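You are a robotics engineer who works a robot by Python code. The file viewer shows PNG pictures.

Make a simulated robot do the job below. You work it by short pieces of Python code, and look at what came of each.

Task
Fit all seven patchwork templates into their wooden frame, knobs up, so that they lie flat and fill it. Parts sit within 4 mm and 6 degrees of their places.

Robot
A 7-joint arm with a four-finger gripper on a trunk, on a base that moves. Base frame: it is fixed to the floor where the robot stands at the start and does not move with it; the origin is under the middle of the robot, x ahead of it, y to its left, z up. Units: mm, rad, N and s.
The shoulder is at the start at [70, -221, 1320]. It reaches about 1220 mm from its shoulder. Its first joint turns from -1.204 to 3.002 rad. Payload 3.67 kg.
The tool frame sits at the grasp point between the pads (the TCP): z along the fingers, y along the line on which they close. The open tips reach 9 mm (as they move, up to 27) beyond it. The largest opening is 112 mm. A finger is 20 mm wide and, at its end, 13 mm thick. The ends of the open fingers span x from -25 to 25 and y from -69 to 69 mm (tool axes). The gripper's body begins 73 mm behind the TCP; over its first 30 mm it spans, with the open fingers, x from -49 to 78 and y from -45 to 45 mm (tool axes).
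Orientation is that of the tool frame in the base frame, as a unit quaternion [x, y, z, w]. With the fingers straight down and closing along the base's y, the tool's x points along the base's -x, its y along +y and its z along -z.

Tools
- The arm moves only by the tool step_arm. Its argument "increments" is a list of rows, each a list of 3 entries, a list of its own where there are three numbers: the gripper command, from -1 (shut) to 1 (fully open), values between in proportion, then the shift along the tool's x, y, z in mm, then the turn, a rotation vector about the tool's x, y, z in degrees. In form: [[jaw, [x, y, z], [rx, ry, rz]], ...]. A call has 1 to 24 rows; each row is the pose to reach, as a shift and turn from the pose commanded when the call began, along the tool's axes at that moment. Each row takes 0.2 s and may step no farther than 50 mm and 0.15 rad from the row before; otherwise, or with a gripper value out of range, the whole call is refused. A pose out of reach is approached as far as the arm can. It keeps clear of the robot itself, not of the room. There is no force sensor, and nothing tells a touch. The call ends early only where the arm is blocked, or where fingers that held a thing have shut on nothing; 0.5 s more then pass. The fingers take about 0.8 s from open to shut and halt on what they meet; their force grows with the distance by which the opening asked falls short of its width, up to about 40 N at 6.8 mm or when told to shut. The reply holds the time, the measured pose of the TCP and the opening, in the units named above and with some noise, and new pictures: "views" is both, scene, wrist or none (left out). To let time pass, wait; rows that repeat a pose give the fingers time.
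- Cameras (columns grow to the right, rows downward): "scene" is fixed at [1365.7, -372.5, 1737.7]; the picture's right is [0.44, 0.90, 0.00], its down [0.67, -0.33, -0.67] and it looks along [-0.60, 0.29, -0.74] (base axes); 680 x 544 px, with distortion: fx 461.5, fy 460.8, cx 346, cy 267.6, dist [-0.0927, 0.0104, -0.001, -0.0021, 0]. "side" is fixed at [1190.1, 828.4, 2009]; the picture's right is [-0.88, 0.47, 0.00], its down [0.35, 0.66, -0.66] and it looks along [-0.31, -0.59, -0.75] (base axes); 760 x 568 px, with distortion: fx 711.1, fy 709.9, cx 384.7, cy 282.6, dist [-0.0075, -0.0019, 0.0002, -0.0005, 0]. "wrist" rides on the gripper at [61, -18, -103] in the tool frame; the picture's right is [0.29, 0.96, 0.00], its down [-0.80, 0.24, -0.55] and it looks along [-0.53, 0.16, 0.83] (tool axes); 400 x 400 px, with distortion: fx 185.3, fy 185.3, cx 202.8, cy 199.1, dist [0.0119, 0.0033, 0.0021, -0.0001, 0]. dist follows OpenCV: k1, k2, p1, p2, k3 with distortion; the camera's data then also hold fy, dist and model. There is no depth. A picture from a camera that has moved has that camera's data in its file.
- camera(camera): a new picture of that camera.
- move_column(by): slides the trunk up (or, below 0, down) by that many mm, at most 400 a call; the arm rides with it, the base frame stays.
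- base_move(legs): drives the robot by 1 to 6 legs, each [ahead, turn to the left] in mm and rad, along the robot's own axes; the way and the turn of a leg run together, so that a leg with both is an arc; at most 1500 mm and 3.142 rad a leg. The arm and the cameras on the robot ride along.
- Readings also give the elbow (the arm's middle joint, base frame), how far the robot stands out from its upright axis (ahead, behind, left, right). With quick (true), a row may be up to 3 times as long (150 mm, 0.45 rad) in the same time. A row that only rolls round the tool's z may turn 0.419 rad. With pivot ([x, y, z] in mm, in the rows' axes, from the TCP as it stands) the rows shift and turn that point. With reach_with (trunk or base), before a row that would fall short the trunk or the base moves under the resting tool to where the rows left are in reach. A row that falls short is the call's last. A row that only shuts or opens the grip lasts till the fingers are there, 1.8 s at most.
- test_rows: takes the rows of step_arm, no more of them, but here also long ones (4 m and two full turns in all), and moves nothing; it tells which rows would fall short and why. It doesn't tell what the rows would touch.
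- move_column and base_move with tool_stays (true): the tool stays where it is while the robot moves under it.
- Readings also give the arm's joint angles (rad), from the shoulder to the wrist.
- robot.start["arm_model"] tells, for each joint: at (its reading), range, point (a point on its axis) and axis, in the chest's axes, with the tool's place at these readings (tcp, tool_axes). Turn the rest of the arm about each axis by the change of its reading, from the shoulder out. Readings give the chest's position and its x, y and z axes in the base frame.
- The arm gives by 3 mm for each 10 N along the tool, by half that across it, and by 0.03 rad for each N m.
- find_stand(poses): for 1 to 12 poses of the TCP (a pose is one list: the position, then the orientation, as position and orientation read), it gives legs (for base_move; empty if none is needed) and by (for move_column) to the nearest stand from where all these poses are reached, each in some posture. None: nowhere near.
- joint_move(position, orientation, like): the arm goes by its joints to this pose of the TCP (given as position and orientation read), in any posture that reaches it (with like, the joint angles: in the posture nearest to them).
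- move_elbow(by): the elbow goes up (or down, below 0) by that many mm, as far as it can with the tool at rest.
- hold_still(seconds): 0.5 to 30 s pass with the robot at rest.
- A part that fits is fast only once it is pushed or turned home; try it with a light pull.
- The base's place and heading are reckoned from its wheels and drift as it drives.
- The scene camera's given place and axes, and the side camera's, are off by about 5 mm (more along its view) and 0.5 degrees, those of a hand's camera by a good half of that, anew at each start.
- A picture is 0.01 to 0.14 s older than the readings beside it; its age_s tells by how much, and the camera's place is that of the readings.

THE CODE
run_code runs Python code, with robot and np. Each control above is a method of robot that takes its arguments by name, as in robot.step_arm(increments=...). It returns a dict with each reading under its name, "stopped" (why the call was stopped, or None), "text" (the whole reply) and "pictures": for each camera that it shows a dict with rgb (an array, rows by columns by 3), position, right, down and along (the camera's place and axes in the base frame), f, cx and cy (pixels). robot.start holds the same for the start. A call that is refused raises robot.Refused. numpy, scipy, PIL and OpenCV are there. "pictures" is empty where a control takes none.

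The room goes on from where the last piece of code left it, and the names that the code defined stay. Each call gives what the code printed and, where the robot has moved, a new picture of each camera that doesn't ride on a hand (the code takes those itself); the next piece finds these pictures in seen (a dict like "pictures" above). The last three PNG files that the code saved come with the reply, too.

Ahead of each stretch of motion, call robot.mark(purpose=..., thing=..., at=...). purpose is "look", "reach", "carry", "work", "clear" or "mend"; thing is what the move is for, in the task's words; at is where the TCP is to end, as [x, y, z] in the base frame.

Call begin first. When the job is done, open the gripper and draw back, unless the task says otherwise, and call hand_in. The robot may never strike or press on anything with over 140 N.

Request:
begin()

```text
The code runs in /workdir/runs/start0.
time: 0.0
position: [526.8, -528.8, 1099.7]
orientation: [0.0, 1.0, 0.0, 0.0]
finger_gap: 112.0
joint angles: [2.597, 0.209, -0.571, 2.129, 0.295, -0.463, -0.857]
elbow: [354.2, -349.4, 1735.8]
trunk travel left (down, up): [-768.0, 72.0]
robot x, y, heading: [2.6, 1.9, 0.002]
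stands out: [596.0, 280.0, 300.0, 607.0]
chest position: [1.6, 0.1, 1319.8]
chest axes: [[1.0, 0.0, -0.0001], [0.0, 1.0, 0.0005], [0.0001, -0.0005, 1.0]]
at 0 s; pictures: scene, side
```

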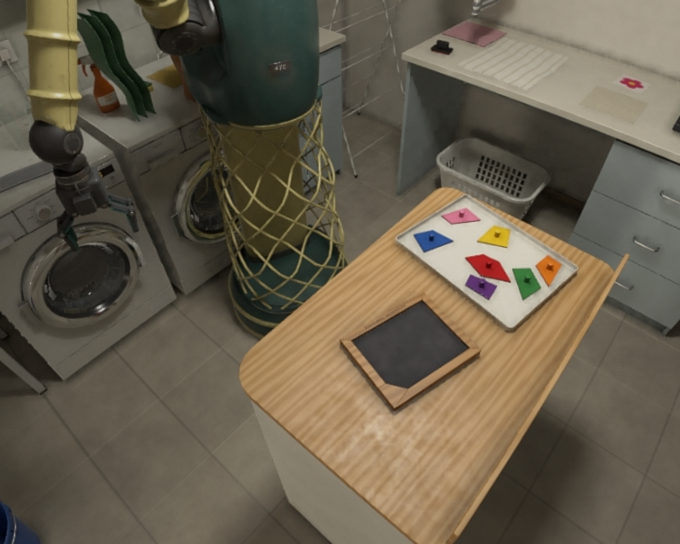

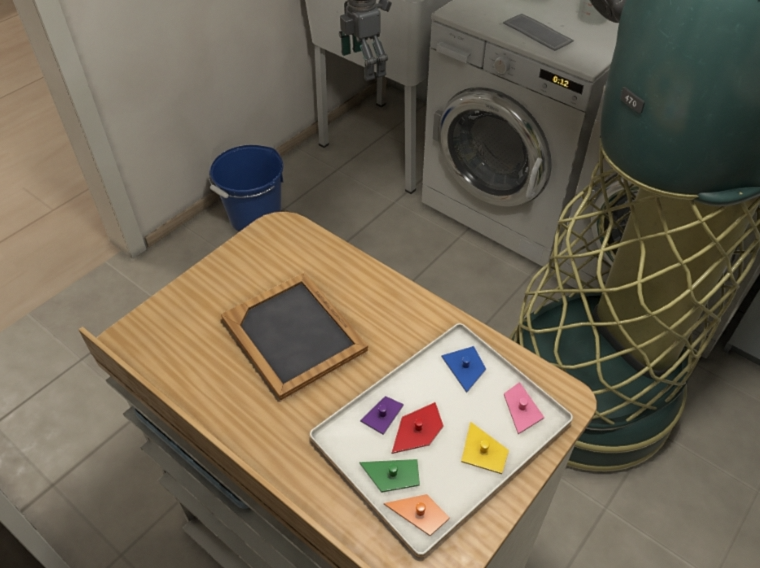

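```python
import cv2, pickle, os
from PIL import Image
print(os.getcwd())
S=robot.start
for k,v in S.items():
    if k not in('pictures',): print(k, v)
for n,p in S['pictures'].items():
    print(n,{k:(v if k!='rgb' else v.shape) for k,v in p.items()})
r=robot.camera(camera='wrist')
print(r['text'])
p=r['pictures']['wrist']
print({k:(v if k!='rgb' else v.shape) for k,v in p.items()})
Image.fromarray(p['rgb']).resize((800,800),Image.LANCZOS).save('w.png')
Image.fromarray(S['pictures']['side']['rgb']).crop((200,255,600,568)).resize((1600,1252),Image.LANCZOS).save('a.png')
Image.fromarray(S['pictures']['scene']['rgb']).crop((320,180,600,420)).resize((1400,1200),Image.LANCZOS).save('b.png')
```

```text
/workdir/runs/start0
stopped None
text time: 0.0
position: [526.8, -528.8, 1099.7]
orientation: [0.0, 1.0, 0.0, 0.0]
finger_gap: 112.0
joint angles: [2.597, 0.209, -0.571, 2.129, 0.295, -0.463, -0.857]
elbow: [354.2, -349.4, 1735.8]
trunk travel left (down, up): [-768.0, 72.0]
robot x, y, heading: [2.6, 1.9, 0.002]
stands out: [596.0, 280.0, 300.0, 607.0]
chest position: [1.6, 0.1, 1319.8]
chest axes: [[1.0, 0.0, -0.0001], [0.0, 1.0, 0.0005], [0.0001, -0.0005, 1.0]]
time 0.0
position [526.8, -528.8, 1099.7]
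orientation [0.0, 1.0, 0.0, 0.0]
finger_gap 112.0
joint angles [2.597, 0.209, -0.571, 2.129, 0.295, -0.463, -0.857]
elbow [354.2, -349.4, 1735.8]
trunk travel left (down, up) [-768.0, 72.0]
robot x, y, heading [2.6, 1.9, 0.002]
stands out [596.0, 280.0, 300.0, 607.0]
chest position [1.6, 0.1, 1319.8]
chest axes [[1.0, 0.0, -0.0001], [0.0, 1.0, 0.0005], [0.0001, -0.0005, 1.0]]
arm_model {'at': [2.59705, 0.20996, -0.57107, 2.12895, 0.29444, -0.46338, -0.85643], 'range': [[-1.15192, 2.96706], [-0.40143, 2.56563], [-2.56563, 2.56563], [0.03491, 2.51327], [-2.86234, 2.86234], [-2.00713, 2.00713], [-3.00197, 3.00197]], 'point': [[69.8, -135.6, 0.2], [69.8, -220.9, 0.2], [148.8, -253.3, 130.7], [357.4, -348.4, 415.8], [430.8, -417.1, 294.1], [526.4, -527.5, 2.2], [526.4, -527.6, -52.8]], 'axis': [[0.0, -1.0, 0.0005], [0.8554, -0.0002, -0.5179], [0.5065, -0.2081, 0.8367], [0.5532, 0.8228, -0.1302], [0.2927, -0.3384, -0.8944], [-0.7558, -0.6548, 0.0004], [0.0, -0.0007, -1.0]], 'slides': [False, False, False, False, False, False, False], 'tcp': [526.4, -527.7, -219.3], 'tool_axes': [[-1.0, 0.0004, 0.0], [0.0004, 1.0, -0.0007], [0.0, -0.0007, -1.0]]}
scene {'position': array([1365.7, -372.5, 1737.7]), 'right': array([0.4409, 0.8975, 0.    ]), 'down': array([ 0.6679, -0.3281, -0.668 ]), 'along': array([-0.5996,  0.2946, -0.7441]), 'f': 461.5, 'cx': 346.0, 'cy': 267.6, 'fy': 460.8, 'dist': array([-0.0927,  0.0104, -0.001 , -0.0021,  0.    ]), 'model': 'radial', 'age_s': 0.118, 'rgb': (544, 680, 3)}
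wrist {'position': array([ 464.6, -546.7, 1202.8]), 'right': array([-2.874e-01,  9.578e-01,  5.000e-04]), 'down': array([0.7971, 0.2389, 0.5547]), 'along': array([ 0.5312,  0.1598, -0.8321]), 'f': 185.3, 'cx': 202.8, 'cy': 199.1, 'fy': 185.3, 'dist': array([ 0.0119,  0.0033,  0.0021, -0.0001,  0.    ]), 'model': 'radial', 'age_s': 0.139, 'rgb': (400, 400, 3)}
side {'position': array([1190.1,  828.4, 2009. ]), 'right': array([-0.883 ,  0.4694,  0.    ]), 'down': array([ 0.3509,  0.6601, -0.6641]), 'along': array([-0.3118, -0.5864, -0.7476]), 'f': 711.1, 'cx': 384.7, 'cy': 282.6, 'fy': 709.9, 'dist': array([-0.0075, -0.0019,  0.0002, -0.0005,  0.    ]), 'model': 'radial', 'age_s': 0.127, 'rgb': (568, 760, 3)}
taken
{'position': array([ 464.6, -546.7, 1202.8]), 'right': array([-2.874e-01,  9.578e-01,  5.000e-04]), 'down': array([0.7971, 0.2389, 0.5547]), 'along': array([ 0.5312,  0.1598, -0.8321]), 'f': 185.3, 'cx': 202.8, 'cy': 199.1, 'fy': 185.3, 'dist': array([ 0.0119,  0.0033,  0.0021, -0.0001,  0.    ]), 'model': 'radial', 'age_s': 0.139, 'rgb': (400, 400, 3)}
at 0 s; pictures: w.png, a.png, b.png
```

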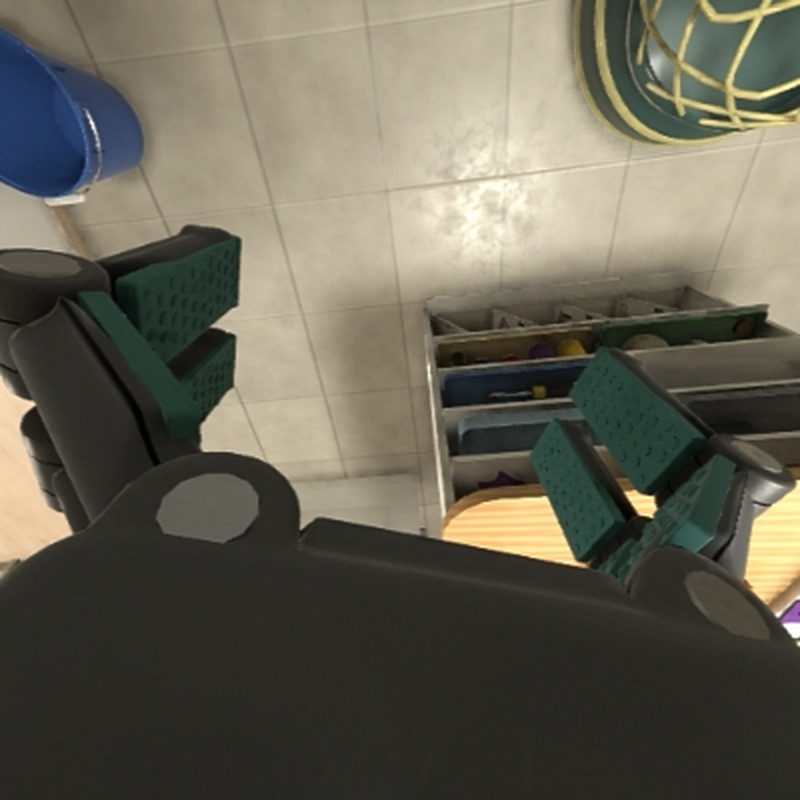

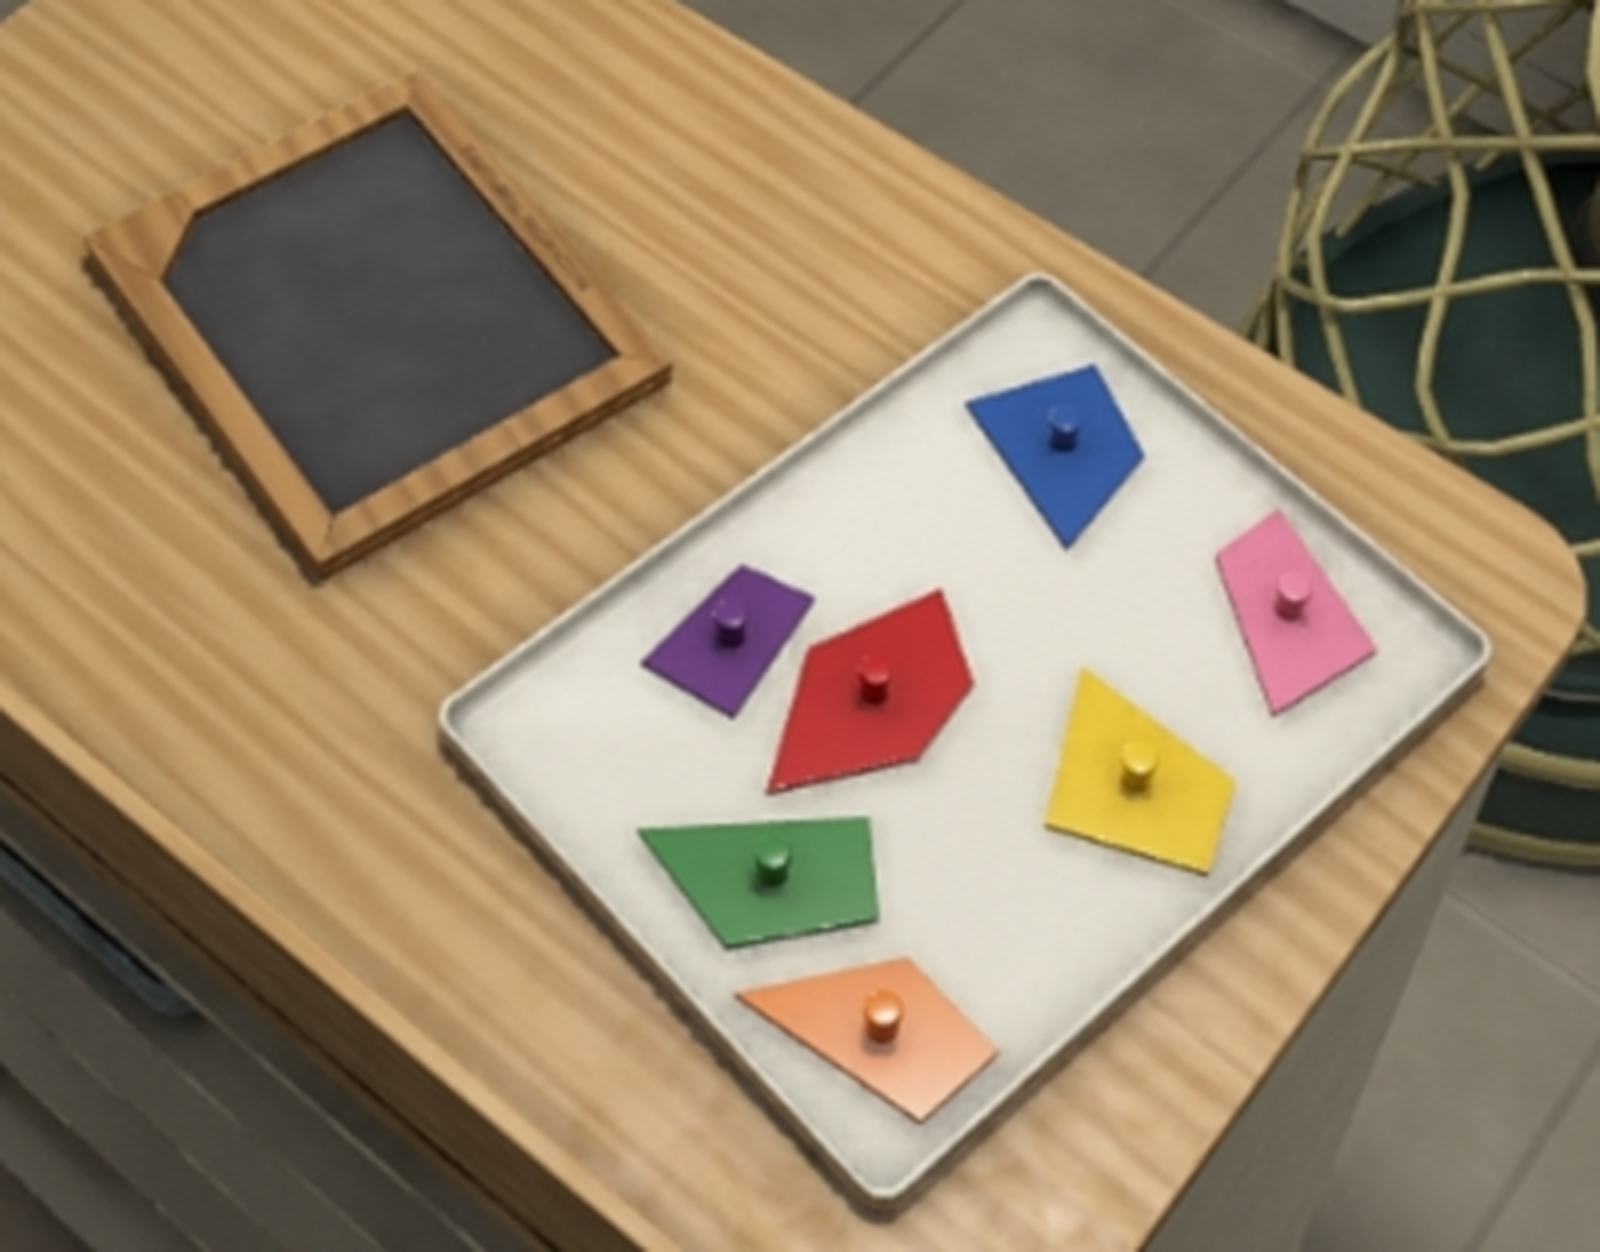

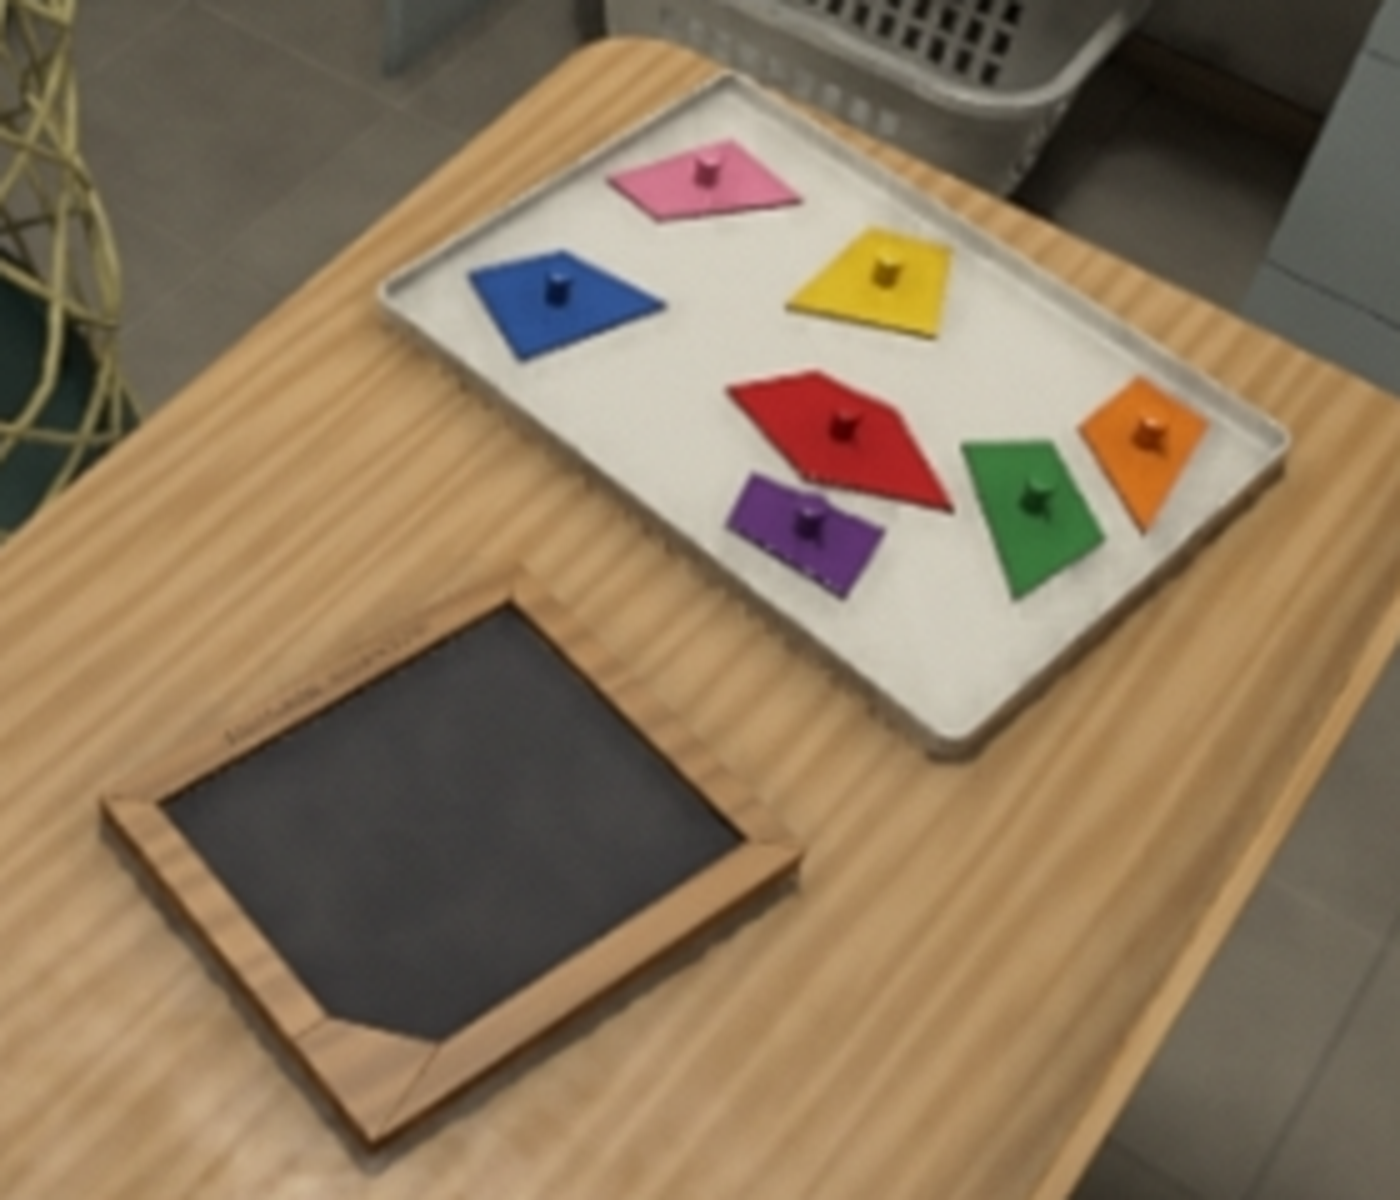

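```python
from scipy.spatial.transform import Rotation as Rot
from scipy.optimize import least_squares
from scipy import ndimage as ndi
class Cam:
    def __init__(s,p):
        s.C=np.array(p['position'],float)
        M=np.array([p['right'],p['down'],p['along']],float)
        U,_,Vt=np.linalg.svd(M); s.R=U@Vt
        s.K=np.array([[p['f'],0,p['cx']],[0,p.get('fy',p['f']),p['cy']],[0,0,1.]])
        s.d=np.array(p['dist'],float)
    def copy(s):
        import copy; return copy.deepcopy(s)
    def adj(s,v):
        c=s.copy(); c.C=s.C+v[:3]; c.R=Rot.from_rotvec(v[3:6]).as_matrix()@s.R; return c
    def proj(s,X):
        X=np.asarray(X,float); sh=X.shape[:-1]
        Y=(X.reshape(-1,3)-s.C)@s.R.T
        x=Y[:,0]/Y[:,2]; y=Y[:,1]/Y[:,2]; r2=x*x+y*y
        k1,k2,p1,p2,k3=s.d
        f=1+k1*r2+k2*r2**2+k3*r2**3
        xd=x*f+2*p1*x*y+p2*(r2+2*x*x); yd=y*f+p1*(r2+2*y*y)+2*p2*x*y
        return np.stack([s.K[0,0]*xd+s.K[0,2],s.K[1,1]*yd+s.K[1,2]],-1).reshape(sh+(2,))
    def ray(s,uv):
        uv=np.asarray(uv,float).reshape(-1,1,2)
        n=cv2.undistortPointsIter(uv,s.K,s.d,None,None,(3,50,1e-9)).reshape(-1,2)
        d=np.c_[n,np.ones(len(n))]@s.R
        return d/np.linalg.norm(d,axis=1,keepdims=True)
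    def onz(s,uv,z):
        d=s.ray(uv); t=(z-s.C[2])/d[:,2]
        return s.C+d*t[:,None]
def tri(cams,uvs):
    A=np.zeros((3,3));b=np.zeros(3)
    for c,u in zip(cams,uvs):
        d=c.ray(u)[0]; P=np.eye(3)-np.outer(d,d); A+=P; b+=P@c.C
    X=np.linalg.solve(A,b)
    return X,[np.round(c.proj(X)-np.array(u),2) for c,u in zip(cams,uvs)]
def avg(name,n=8):
    ims=[]
    for i in range(n):
        r=robot.camera(camera=name); p=r['pictures'][name]; ims.append(p['rgb'].astype(np.float32))
    return np.mean(ims,0),p,np.array(ims)
side0,ps,a=avg('side',12); print(a.std(0).mean())
scene0,pc,a=avg('scene',12); print(a.std(0).mean())
cS0=Cam(ps); cC0=Cam(pc)
def sd(u): return np.array(u)/4+[200,255]-0.5
def sc(u): return np.array(u)/5+[320,180]-0.5
pairs={'blue':[((966,403),(523,361)),((1096,365),(468,273)),((1144,456),(564,250)),((1067,549),(667,304))],
'pink':[((1216,556),(659,221)),((1279,510),(607,180)),((1377,651),(730,139)),((1274,714),(803,202))],
'yellow':[((1084,668),(786,307)),((1236,780),(873,228)),((1209,874),(952,246)),((1046,826),(936,338))],
'red':[((807,651),(807,479)),((941,589),(726,388)),((974,684),(818,371)),((919,759),(897,409)),((767,794),(955,513))],
'purple':[((743,565),(725,526)),((815,597),(752,473)),((734,717),(886,528)),((641,663),(845,599))],
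'green':[((638,829),(1016,602)),((869,817),(962,443)),((878,919),(1051,440)),((726,948),(1105,539))],
'orange':[((735,994),(1145,535)),((907,957),(1078,429)),((999,1052),(1140,375)),((921,1121),(1209,423))],
'frame':[((408,106),(157,803)),((618,353),(512,597)),((332,514),(748,840)),((162,279),(438,1043)),((194,212),(327,1017))],
'frameout':[((412,72),(102,798)),((671,368),(520,563)),((321,567),(801,853)),((85,244),(373,1137))]}
for k,v in pairs.items():
    print(k)
    for a,b in v:
        X,e=tri([cS0,cC0],[sd(a),sc(b)]); print(np.round(X,1),e)
print(robot.camera(camera='side')['text'])
```

```text
0.71695375
0.71632695
blue
[717.4 167.7 888.3] [array([-0.78,  0.96]), array([-0.54, -0.75])]
[648.9 177.3 887.2] [array([-0.67,  0.87]), array([-0.46, -0.66])]
[657.4 233.3 887.5] [array([-0.5 ,  0.64]), array([-0.33, -0.47])]
[716.8 259.7 887.1] [array([-0.27,  0.33]), array([-0.18, -0.24])]
pink
[658.3 295.1 885.1] [array([-0.69,  0.86]), array([-0.44, -0.61])]
[617.9 288.  885.5] [array([-0.67,  0.87]), array([-0.42, -0.6 ])]
[621.5 371.  885.9] [array([-0.23,  0.29]), array([-0.14, -0.19])]
[682.2 376.  886.1] [array([-0.51,  0.62]), array([-0.31, -0.41])]
yellow
[744.5 316.7 886. ] [array([-0.65,  0.77]), array([-0.42, -0.55])]
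[717.3 396.1 888.4] [array([-0.76,  0.9 ]), array([-0.46, -0.6 ])]
[750.3 426.5 888. ] [array([ 0.06, -0.07]), array([0.04, 0.05])]
[799.8 374.3 886.1] [array([-0.23,  0.26]), array([-0.14, -0.18])]
red
[849.6 250.8 887.8] [array([-0.24,  0.25]), array([-0.16, -0.2 ])]
[780.3 251.4 887.6] [array([-0.49,  0.55]), array([-0.32, -0.42])]
[792.4 301.1 888.3] [array([-0.37,  0.42]), array([-0.24, -0.31])]
[832.4 321.5 887.9] [array([-0.18,  0.19]), array([-0.11, -0.14])]
[899.2 304.4 886.4] [array([-0.31,  0.32]), array([-0.21, -0.24])]
purple
[854.5 196.9 886.8] [array([-0.61,  0.65]), array([-0.42, -0.54])]
[833.6 228.3 888.2] [array([-0.52,  0.56]), array([-0.35, -0.45])]
[894.  265.3 889.1] [array([ 0.06, -0.06]), array([0.04, 0.05])]
[918.5 221.1 887.7] [array([-0.24,  0.24]), array([-0.17, -0.2 ])]
green
[956.7 293.7 887.8] [array([-0.39,  0.37]), array([-0.26, -0.29])]
[866.  335.9 888.8] [array([-0.24,  0.25]), array([-0.16, -0.18])]
[885.4 378.4 888.8] [array([-0.,  0.]), array([-0., -0.])]
[947.5 359.4 887.9] [array([ 0.09, -0.09]), array([0.06, 0.07])]
orange
[954.1 379.2 888. ] [array([-0.11,  0.1 ]), array([-0.07, -0.08])]
[883.5 398.3 886.6] [array([-0.4 ,  0.41]), array([-0.25, -0.29])]
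[871.1 452.1 889. ] [array([-0.11,  0.12]), array([-0.07, -0.08])]
[913.1 461.6 888.4] [array([ 0.04, -0.04]), array([0.02, 0.03])]
frame
[ 881.6 -124.3  901.7] [array([-0.68,  0.75]), array([-0.58, -0.81])]
[855.9  71.6 903.5] [array([-0.44,  0.48]), array([-0.33, -0.44])]
[1012.9   92.   903. ] [array([-0.23,  0.21]), array([-0.17, -0.21])]
[1034.4  -75.3  903.3] [array([-0.41,  0.36]), array([-0.33, -0.44])]
[1004.7 -108.9  902.8] [array([-0.29,  0.26]), array([-0.24, -0.32])]
frameout
[ 870.1 -144.6  902.9] [array([-0.55,  0.61]), array([-0.47, -0.66])]
[836.5  88.6 898.4] [array([-0.69,  0.76]), array([-0.51, -0.68])]
[1026.8  112.   896.8] [array([ 0.07, -0.06]), array([0.05, 0.06])]
[1058.5 -117.3  900.8] [array([ 0.28, -0.23]), array([0.23, 0.3 ])]
taken
at 0 s; pictures: none, as the robot has not moved
```

```python
def lin(im): 
    return im/255.
def rect(im,cam,z,x0,x1,y0,y1,s=4):
    # top view: columns = +y, rows = +x
    xs=np.arange(x0,x1,1/s); ys=np.arange(y0,y1,1/s)
    X,Y=np.meshgrid(xs,ys,indexing='ij')
    uv=cam.proj(np.stack([X,Y,np.full_like(X,z)],-1)).astype(np.float32)
    return np.clip(cv2.remap(im.astype(np.float32),uv[...,0],uv[...,1],cv2.INTER_CUBIC),0,255).astype(np.uint8)
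def samp(im,uv):
    return np.stack([ndi.map_coordinates(im[...,c],[uv[...,1],uv[...,0]],order=1,mode='nearest') for c in range(3)],-1)
def edgepts(im,a,b,inside,w=3.0,marg=3.0,step=0.7):
    a=np.array(a);b=np.array(b);L=np.linalg.norm(b-a);t=(b-a)/L;n=np.array([t[1],-t[0]])
    if np.dot(n,inside-a)>0:n=-n
    ss=np.arange(marg,L-marg,step); ds=np.arange(-w,w+1e-6,0.1)
    P=a+ss[:,None,None]*t+ds[None,:,None]*n
    V=samp(im,P)
    out=[]
    for i in range(len(ss)):
        ci=V[i,:6].mean(0); co=V[i,-6:].mean(0); d=co-ci
        al=(V[i]-ci)@d/(d@d)
        idx=np.where((al[:-1]<0.5)&(al[1:]>=0.5))[0]
        if len(idx)==0: continue
        j=idx[-1]; x=ds[j]+0.1*(0.5-al[j])/(al[j+1]-al[j])
        out.append(a+ss[i]*t+x*n)
    return np.array(out)
def fitline(P):
    w=np.ones(len(P))
    for _ in range(6):
        c=(P*w[:,None]).sum(0)/w.sum(); _,_,Vt=np.linalg.svd((P-c)*np.sqrt(w)[:,None],full_matrices=False); n=Vt[1]
        r=(P-c)@n; s=max(1.48*np.median(abs(r)),1e-3); w=1/(1+(r/(2*s))**2)
    return n,n@c
def inter(l1,l2): return np.linalg.solve(np.array([l1[0],l2[0]]),[l1[1],l2[1]])
def fitpoly(im,cam,uv,z,it=3,**kw):
    uv=np.array(uv,float);n=len(uv)
    for _ in range(it):
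        E=[edgepts(im,uv[i],uv[(i+1)%n],uv.mean(0),**kw) for i in range(n)]
        Ls=[fitline(cam.onz(e,z)[:,:2]) for e in E]
        V=np.array([inter(Ls[i-1],Ls[i]) for i in range(n)])
        uv=cam.proj(np.c_[V,np.full(n,z)])
    return V,uv,E
def desc(V):
    n=len(V); L=[np.linalg.norm(V[(i+1)%n]-V[i]) for i in range(n)]
    A=[]
    for i in range(n):
        u=V[i-1]-V[i];v=V[(i+1)%n]-V[i];A.append(np.degrees(np.arccos(u@v/np.linalg.norm(u)/np.linalg.norm(v))))
    return 'L',np.round(L,1),'A',np.round(A,1),'area',round(area(V))
def area(V): return 0.5*np.sum(V[:,0]*np.roll(V[:,1],-1)-V[:,1]*np.roll(V[:,0],-1))
def cent(V):
    W=np.roll(V,-1,0);c=V[:,0]*W[:,1]-W[:,0]*V[:,1]; return ((V+W)*c[:,None]).sum(0)/(3*c.sum())
FS={};FC={}
for k,v in pairs.items():
    if k=='frameout': continue
    z=902.5 if k=='frame' else 887.5
    FS[k]=fitpoly(side0,cS0,[sd(a) for a,b in v],z); FC[k]=fitpoly(scene0,cC0,[sc(b) for a,b in v],z)
    print(k); print(' ',*desc(FS[k][0]),cent(FS[k][0]).round(1)); print(' ',*desc(FC[k][0]),cent(FC[k][0]).round(1))
Image.fromarray(rect(side0,cS0,887.5,580,1020,120,500,3)).save('a.png')
Image.fromarray(rect(scene0,cC0,887.5,580,1020,120,500,3)).save('b.png')
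Image.fromarray(np.vstack([rect(side0,cS0,902.5,820,1080,-170,130,3),rect(scene0,cC0,902.5,820,1080,-170,130,3)])).save('c.png')
```

```text
blue
  L [70.3 58.2 68.1 96. ] A [ 81.9  90.5 122.3  65.3] area -5016 [686.7 208.3]
  L [71.2 58.4 68.5 96.3] A [ 82.4  89.1 123.7  64.8] area -5061 [691.  207.7]
pink
  L [43.9 86.8 64.2 88.5] A [116.6  77.   98.1  68.3] area -4494 [645.4 336.3]
  L [44.3 88.3 67.  90.6] A [116.7  78.1  97.2  68. ] area -4723 [650.1 333. ]
yellow
  L [85.4 49.2 72.3 83.8] A [ 63.4 111.8  92.1  92.7] area -4980 [754.3 375.4]
  L [90.5 46.  75.8 82.6] A [ 61.8 112.9  90.8  94.5] area -5037 [756.8 372.3]
red
  L [69.7 52.1 47.1 69.1 76.9] A [131.9  76.6 131.4 139.   61.1] area -5780 [833.2 284.1]
  L [70.1 52.5 45.2 72.4 76.2] A [132.6  77.3 131.1 138.3  60.7] area -5848 [835.2 283.2]
purple
  L [39.7 74.1 51.7 70.9] A [102.8  86.9  87.7  82.6] area -3286 [876.2 228.6]
  L [41.  71.4 53.6 68. ] A [103.2  87.4  87.2  82.2] area -3268 [877.9 228.4]
green
  L [102.4  50.2  66.4  69.1] A [ 58.   90.2  97.1 114.7] area -4652 [915.2 339.9]
  L [102.   48.4  67.3  67.8] A [ 58.3  90.3  97.7 113.7] area -4555 [915.5 339.5]
orange
  L [79.6 53.3 43.6 95.4] A [ 45.2 119.   89.9 106. ] area -3854 [908.9 419.2]
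  L [74.6 56.5 43.  96.6] A [ 47.8 118.8  92.1 101.3] area -3881 [908.5 420.2]
frame
  L [200.1 161.2 170.7  45.2 125.2] A [ 90.4  89.7  89.7 131.1 139.1] area -31565 [944.8 -15.1]
  L [198.6 159.  169.2  45.2 123. ] A [ 90.2  89.8  89.7 130.8 139.5] area -30901 [947.3 -14.6]
at 0 s; pictures: a.png, b.png, c.png
```

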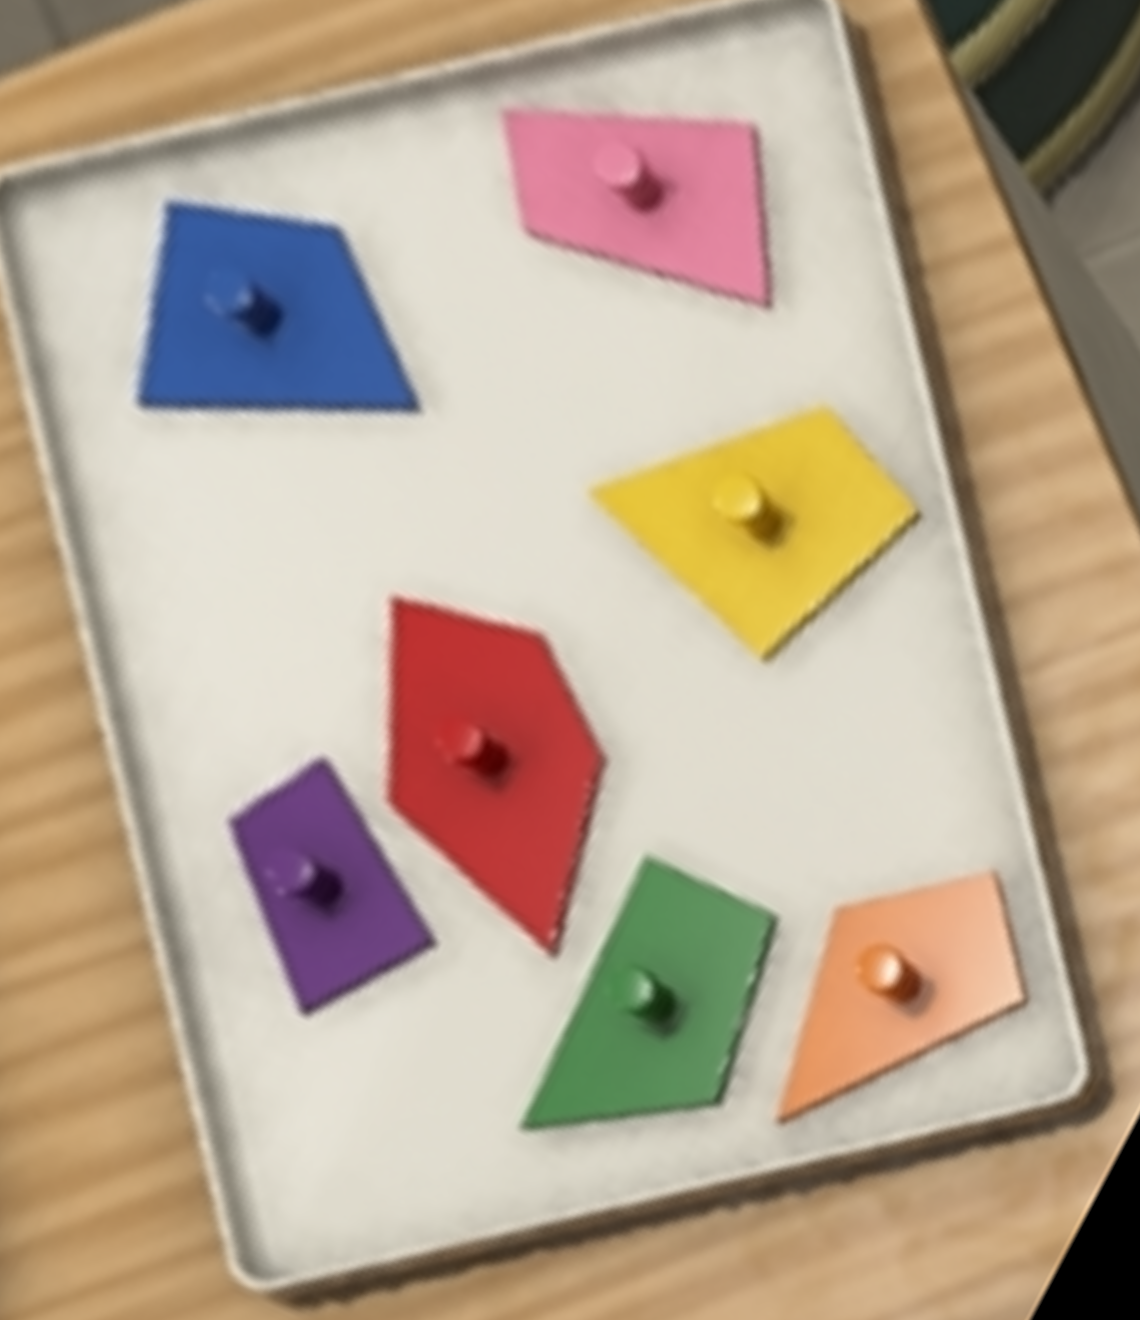

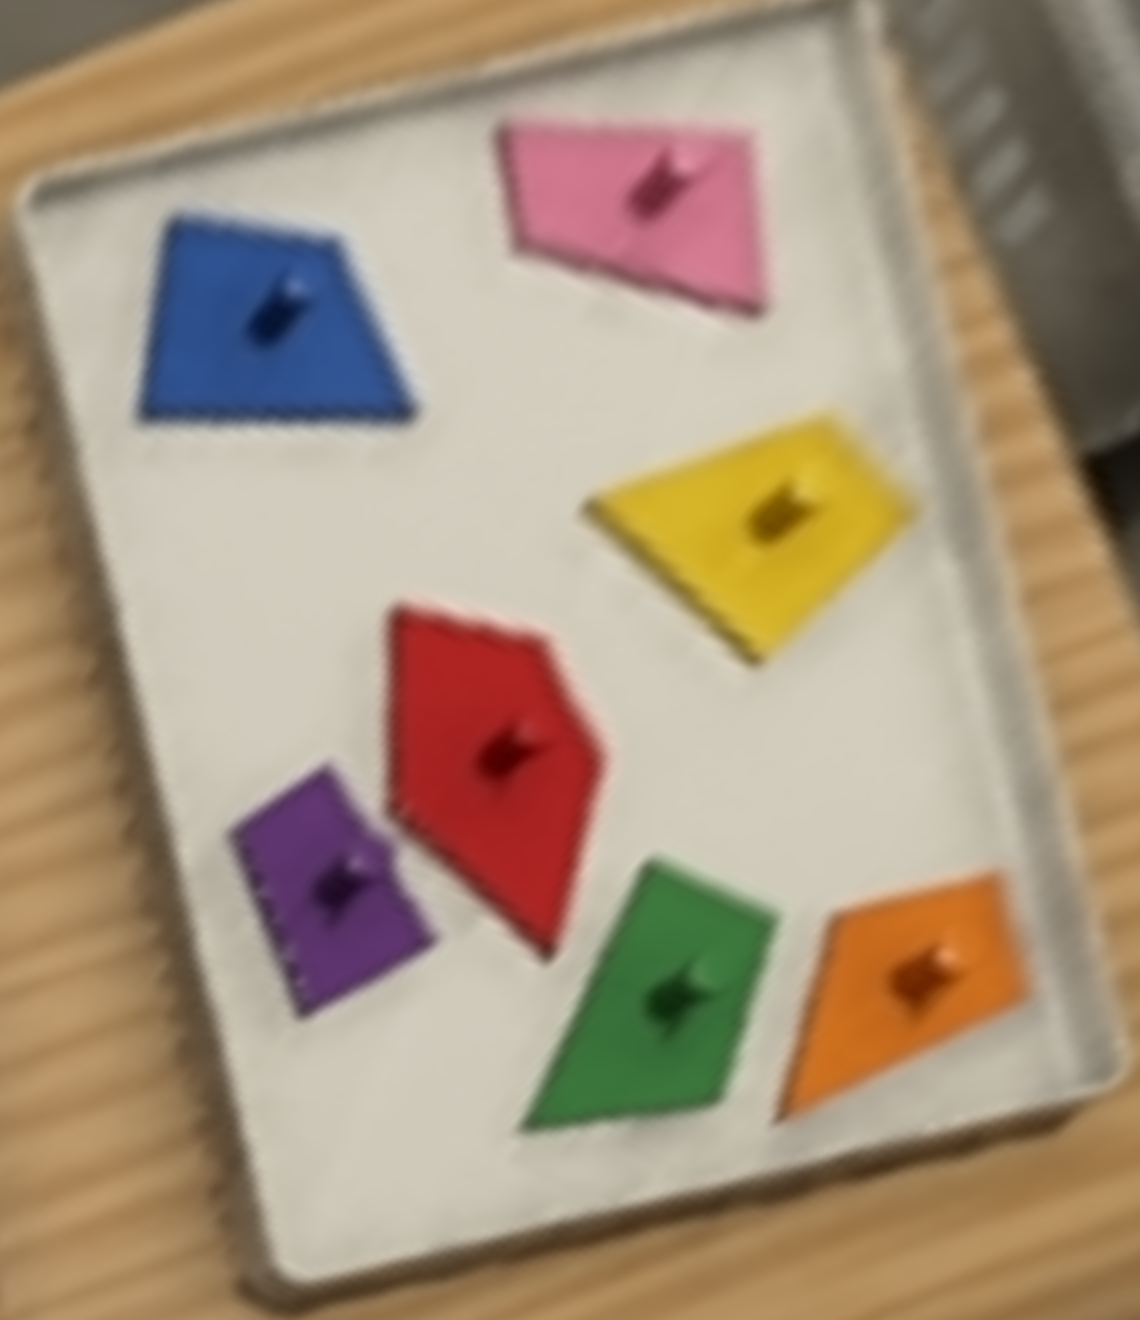

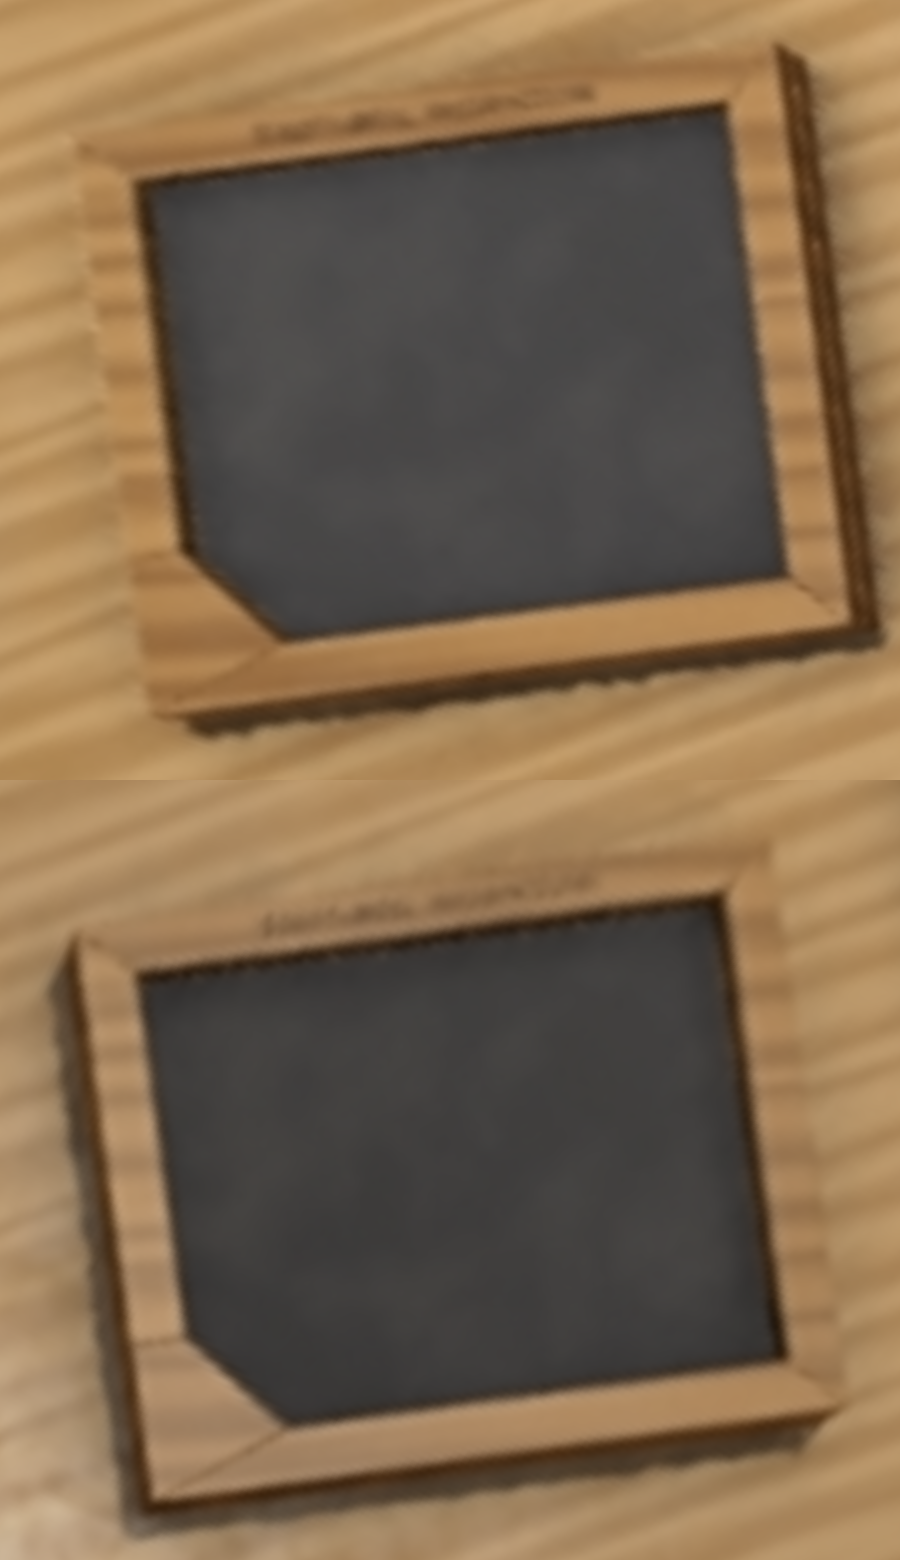

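```python
def R2(a): return np.array([[np.cos(a),-np.sin(a)],[np.sin(a),np.cos(a)]])
names=['red','orange','pink','blue','green','purple','yellow']
P0={k:(FS[k][0]*0.7+FC[k][0]*0.3) for k in FS}
def ang(v): return np.arctan2(v[1],v[0])
def put(V,i,j,p,d):
    a=ang(d)-ang(V[j]-V[i]); W=(V-V[i])@R2(a).T+p; return W,(a+np.pi)%(2*np.pi)-np.pi
F=P0['frame']; T={};dA={}
T['red'],dA['red']=put(P0['red'],2,1,F[3],F[2]-F[3])
T['orange'],dA['orange']=put(P0['orange'],2,1,F[0],F[4]-F[0])
T['blue'],dA['blue']=put(P0['blue'],1,0,F[1],F[0]-F[1])
T['green'],dA['green']=put(P0['green'],1,0,F[2],F[1]-F[2])
T['pink'],dA['pink']=put(P0['pink'],1,2,T['orange'][3],F[1]-F[0])
T['purple'],dA['purple']=put(P0['purple'],3,0,T['green'][2],F[3]-F[2])
cols={'red':(200,40,40),'orange':(240,130,30),'pink':(240,130,170),'blue':(40,80,190),'green':(50,140,60),'purple':(110,50,140),'yellow':(230,200,40),'frame':(0,0,0)}
def draw(T,F,fn,s=4,x0=830,y0=-150):
    im=np.full((240*s,270*s,3),255,np.uint8)
    f=lambda V:np.round((V[:,::-1]-[y0,x0])*s*16).astype(np.int32)
    cv2.polylines(im,[f(F)],True,(0,0,0),1,cv2.LINE_AA,4)
    for k,V in T.items():
        cv2.polylines(im,[f(V)],True,cols[k],1,cv2.LINE_AA,4)
        for i,v in enumerate(V):
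            q=f((v*0.85+0.15*cent(V))[None])[0]//16; cv2.putText(im,str(i),(int(q[0]),int(q[1])),0,0.5,cols[k])
    Image.fromarray(im).save(fn)
def mask(V,s=1,x0=800,y0=-180):
    m=np.zeros((300,330),np.uint8); cv2.fillPoly(m,[np.round((V[:,::-1]-[y0,x0])*16).astype(np.int32)],1,8,4); return m
free=mask(F)
for k in T: free[mask(T[k])>0]=0
free=cv2.morphologyEx(free,cv2.MORPH_OPEN,np.ones((4,4)))
c=np.array(ndi.center_of_mass(free))+[800,-180]
Y=P0['yellow']-cent(P0['yellow'])
sc_=[( (mask(Y@R2(np.radians(a)).T+c)*free).sum(),a) for a in range(-180,180)]
a=np.radians(max(sc_)[1]); print(max(sc_),free.sum())
T['yellow']=Y@R2(a).T+c; dA['yellow']=a
draw(T,F,'a.png')
for k in names: print(k,cent(P0[k]).round(1),cent(T[k]).round(1),round(np.degrees(dA[k]),1))
print('table',cS0.onz([(300,214),(585,385),(597,405),(487,566),(262,215),(100,335)],880).round())
print('table',cC0.onz([(250,350),(430,192),(240,380),(410,540),(612,265)],880).round())
print(tri([cS0,cC0],[(82,328),(452,543)]))
pw=S['pictures']['wrist']; cw=Cam(pw)
Rt=Rot.from_quat(S['orientation']).as_matrix(); tp=np.array(S['position'])
print((cw.C-tp)@Rt, cw.R@Rt)
ct=cw.copy(); ct.C=(cw.C-tp)@Rt; ct.R=cw.R@Rt
def ony(c,uv,y):
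    d=c.ray(uv); t=(y-c.C[1])/d[:,1]; return c.C+d*t[:,None]
print(ony(ct,np.array([(240,238),(238,305),(236,335),(233,385),(132,278)])/2-.5,-56).round(1))
print(ony(ct,np.array([(603,349),(570,394),(553,420),(531,455),(688,452),(648,495),(585,563)])/2-.5,56).round(1))
```

```text
(np.uint64(4454), -25) 4454
red [833.8 283.8] [989.5 -75.4] -158.6
orange [908.8 419.5] [916.3 -90.6] 84.2
pink [646.8 335.3] [895.  -28.4] 10.4
blue [688.  208.1] [896.7  42.7] -73.7
green [915.3 339.8] [973.1  62.2] -147.7
purple [876.7 228.6] [1001.8    3.9] 76.3
yellow [755.  374.5] [951.8 -15. ] -25.0
table [[ 793. -338.  880.]
 [ 507.  348.  880.]
 [ 516.  393.  880.]
 [ 857.  544.  880.]
 [ 872. -376.  880.]
 [1286. -200.  880.]]
table [[ 799. -325.  880.]
 [ 515.  322.  880.]
 [ 859. -367.  880.]
 [1273. -207.  880.]
 [ 972.  592.  880.]]
(array([1310.03758008, -166.17163615,  952.31243348]), [array([-1.97,  0.99]), array([-1.65, -2.19])])
[  62.2  -17.9 -103.1] [[ 2.87399539e-01  9.57810664e-01 -4.86424559e-04]
 [-7.97040110e-01  2.38877224e-01 -5.54675342e-01]
 [-5.31157762e-01  1.59801138e-01  8.32066721e-01]]
[[ 30.2 -56.    6.5]
 [ 10.1 -56.    7.4]
 [ -0.  -56.    7. ]
 [-19.2 -56.    6.5]
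 [ 32.6 -56.  -41.1]]
[[ 30.6  56.    2.7]
 [ 11.9  56.    4.3]
 [  0.2  56.    4.4]
 [-17.1  56.    4. ]
 [ 27.7  56.  -42.2]
 [ 13.9  56.  -42.4]
 [-13.8  56.  -42.8]]
at 0 s; pictures: a.png
```

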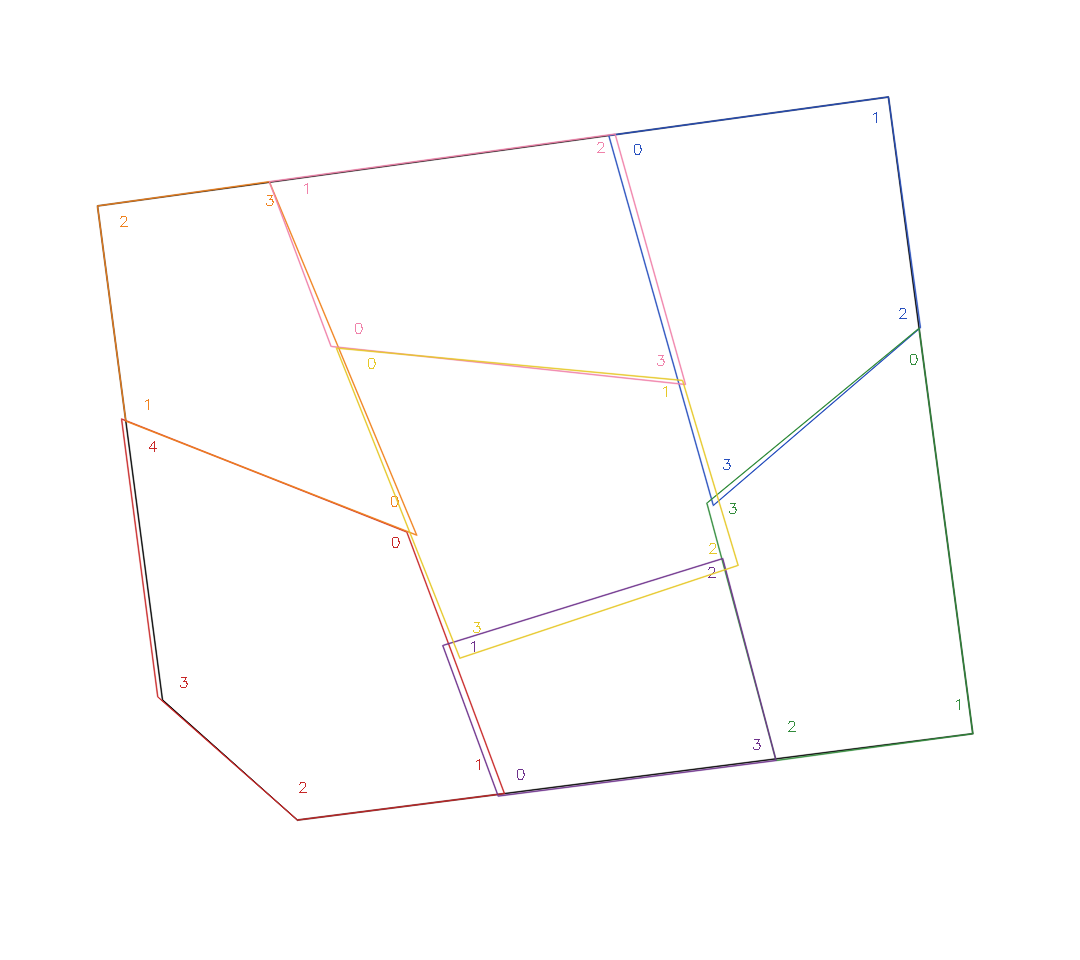

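```python
def Rdown(yaw): # yaw in deg about base z; 0 = start orientation
    return Rot.from_euler('z',yaw,degrees=True)*Rot.from_quat([0,1,0,0])
poses=[]
for k in ['orange','pink','green','blue']:
    poses.append(list(cent(P0[k]))+[915]+list(Rdown(20-np.degrees(dA[k])/2).as_quat()))
for k in ['orange','red','green','blue']:
    poses.append(list(cent(T[k]))+[925]+list(Rdown(20+np.degrees(dA[k])/2).as_quat()))
print(robot.find_stand(poses=[[float(x) for x in p] for p in poses])['text'])
ims=[]
for i in range(6):
    r=robot.camera(camera='wrist'); p=r['pictures']['wrist']; ims.append(p['rgb']); print(p['position'],p['right'],p['along'],p['age_s'], list(r.keys()))
w0=np.mean(ims,0); print(np.std(np.array(ims,float),0).mean())
Image.fromarray(w0.astype(np.uint8)).crop((0,100,150,250)).resize((1200,1200),Image.BICUBIC).save('a.png')
Image.fromarray(w0.astype(np.uint8)).crop((250,160,400,310)).resize((1200,1200),Image.BICUBIC).save('b.png')
```

```text
legs: [[0.0, 0.983], [270.4, 0.0], [0.0, -0.983]]
by: 0.0
[ 464.6 -546.7 1202.8] [-2.874e-01  9.578e-01  5.000e-04] [ 0.5312  0.1598 -0.8321] 0.139 ['stopped', 'text', 'taken', 'pictures']
[ 464.6 -546.7 1202.8] [-2.874e-01  9.578e-01  5.000e-04] [ 0.5312  0.1598 -0.8321] 0.139 ['stopped', 'text', 'taken', 'pictures']
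[ 464.6 -546.7 1202.8] [-2.874e-01  9.578e-01  5.000e-04] [ 0.5312  0.1598 -0.8321] 0.139 ['stopped', 'text', 'taken', 'pictures']
[ 464.6 -546.7 1202.8] [-2.874e-01  9.578e-01  5.000e-04] [ 0.5312  0.1598 -0.8321] 0.139 ['stopped', 'text', 'taken', 'pictures']
[ 464.6 -546.7 1202.8] [-2.874e-01  9.578e-01  5.000e-04] [ 0.5312  0.1598 -0.8321] 0.139 ['stopped', 'text', 'taken', 'pictures']
[ 464.6 -546.7 1202.8] [-2.874e-01  9.578e-01  5.000e-04] [ 0.5312  0.1598 -0.8321] 0.139 ['stopped', 'text', 'taken', 'pictures']
3.3686103079155596
at 0 s; pictures: scene, side, a.png, b.png
```

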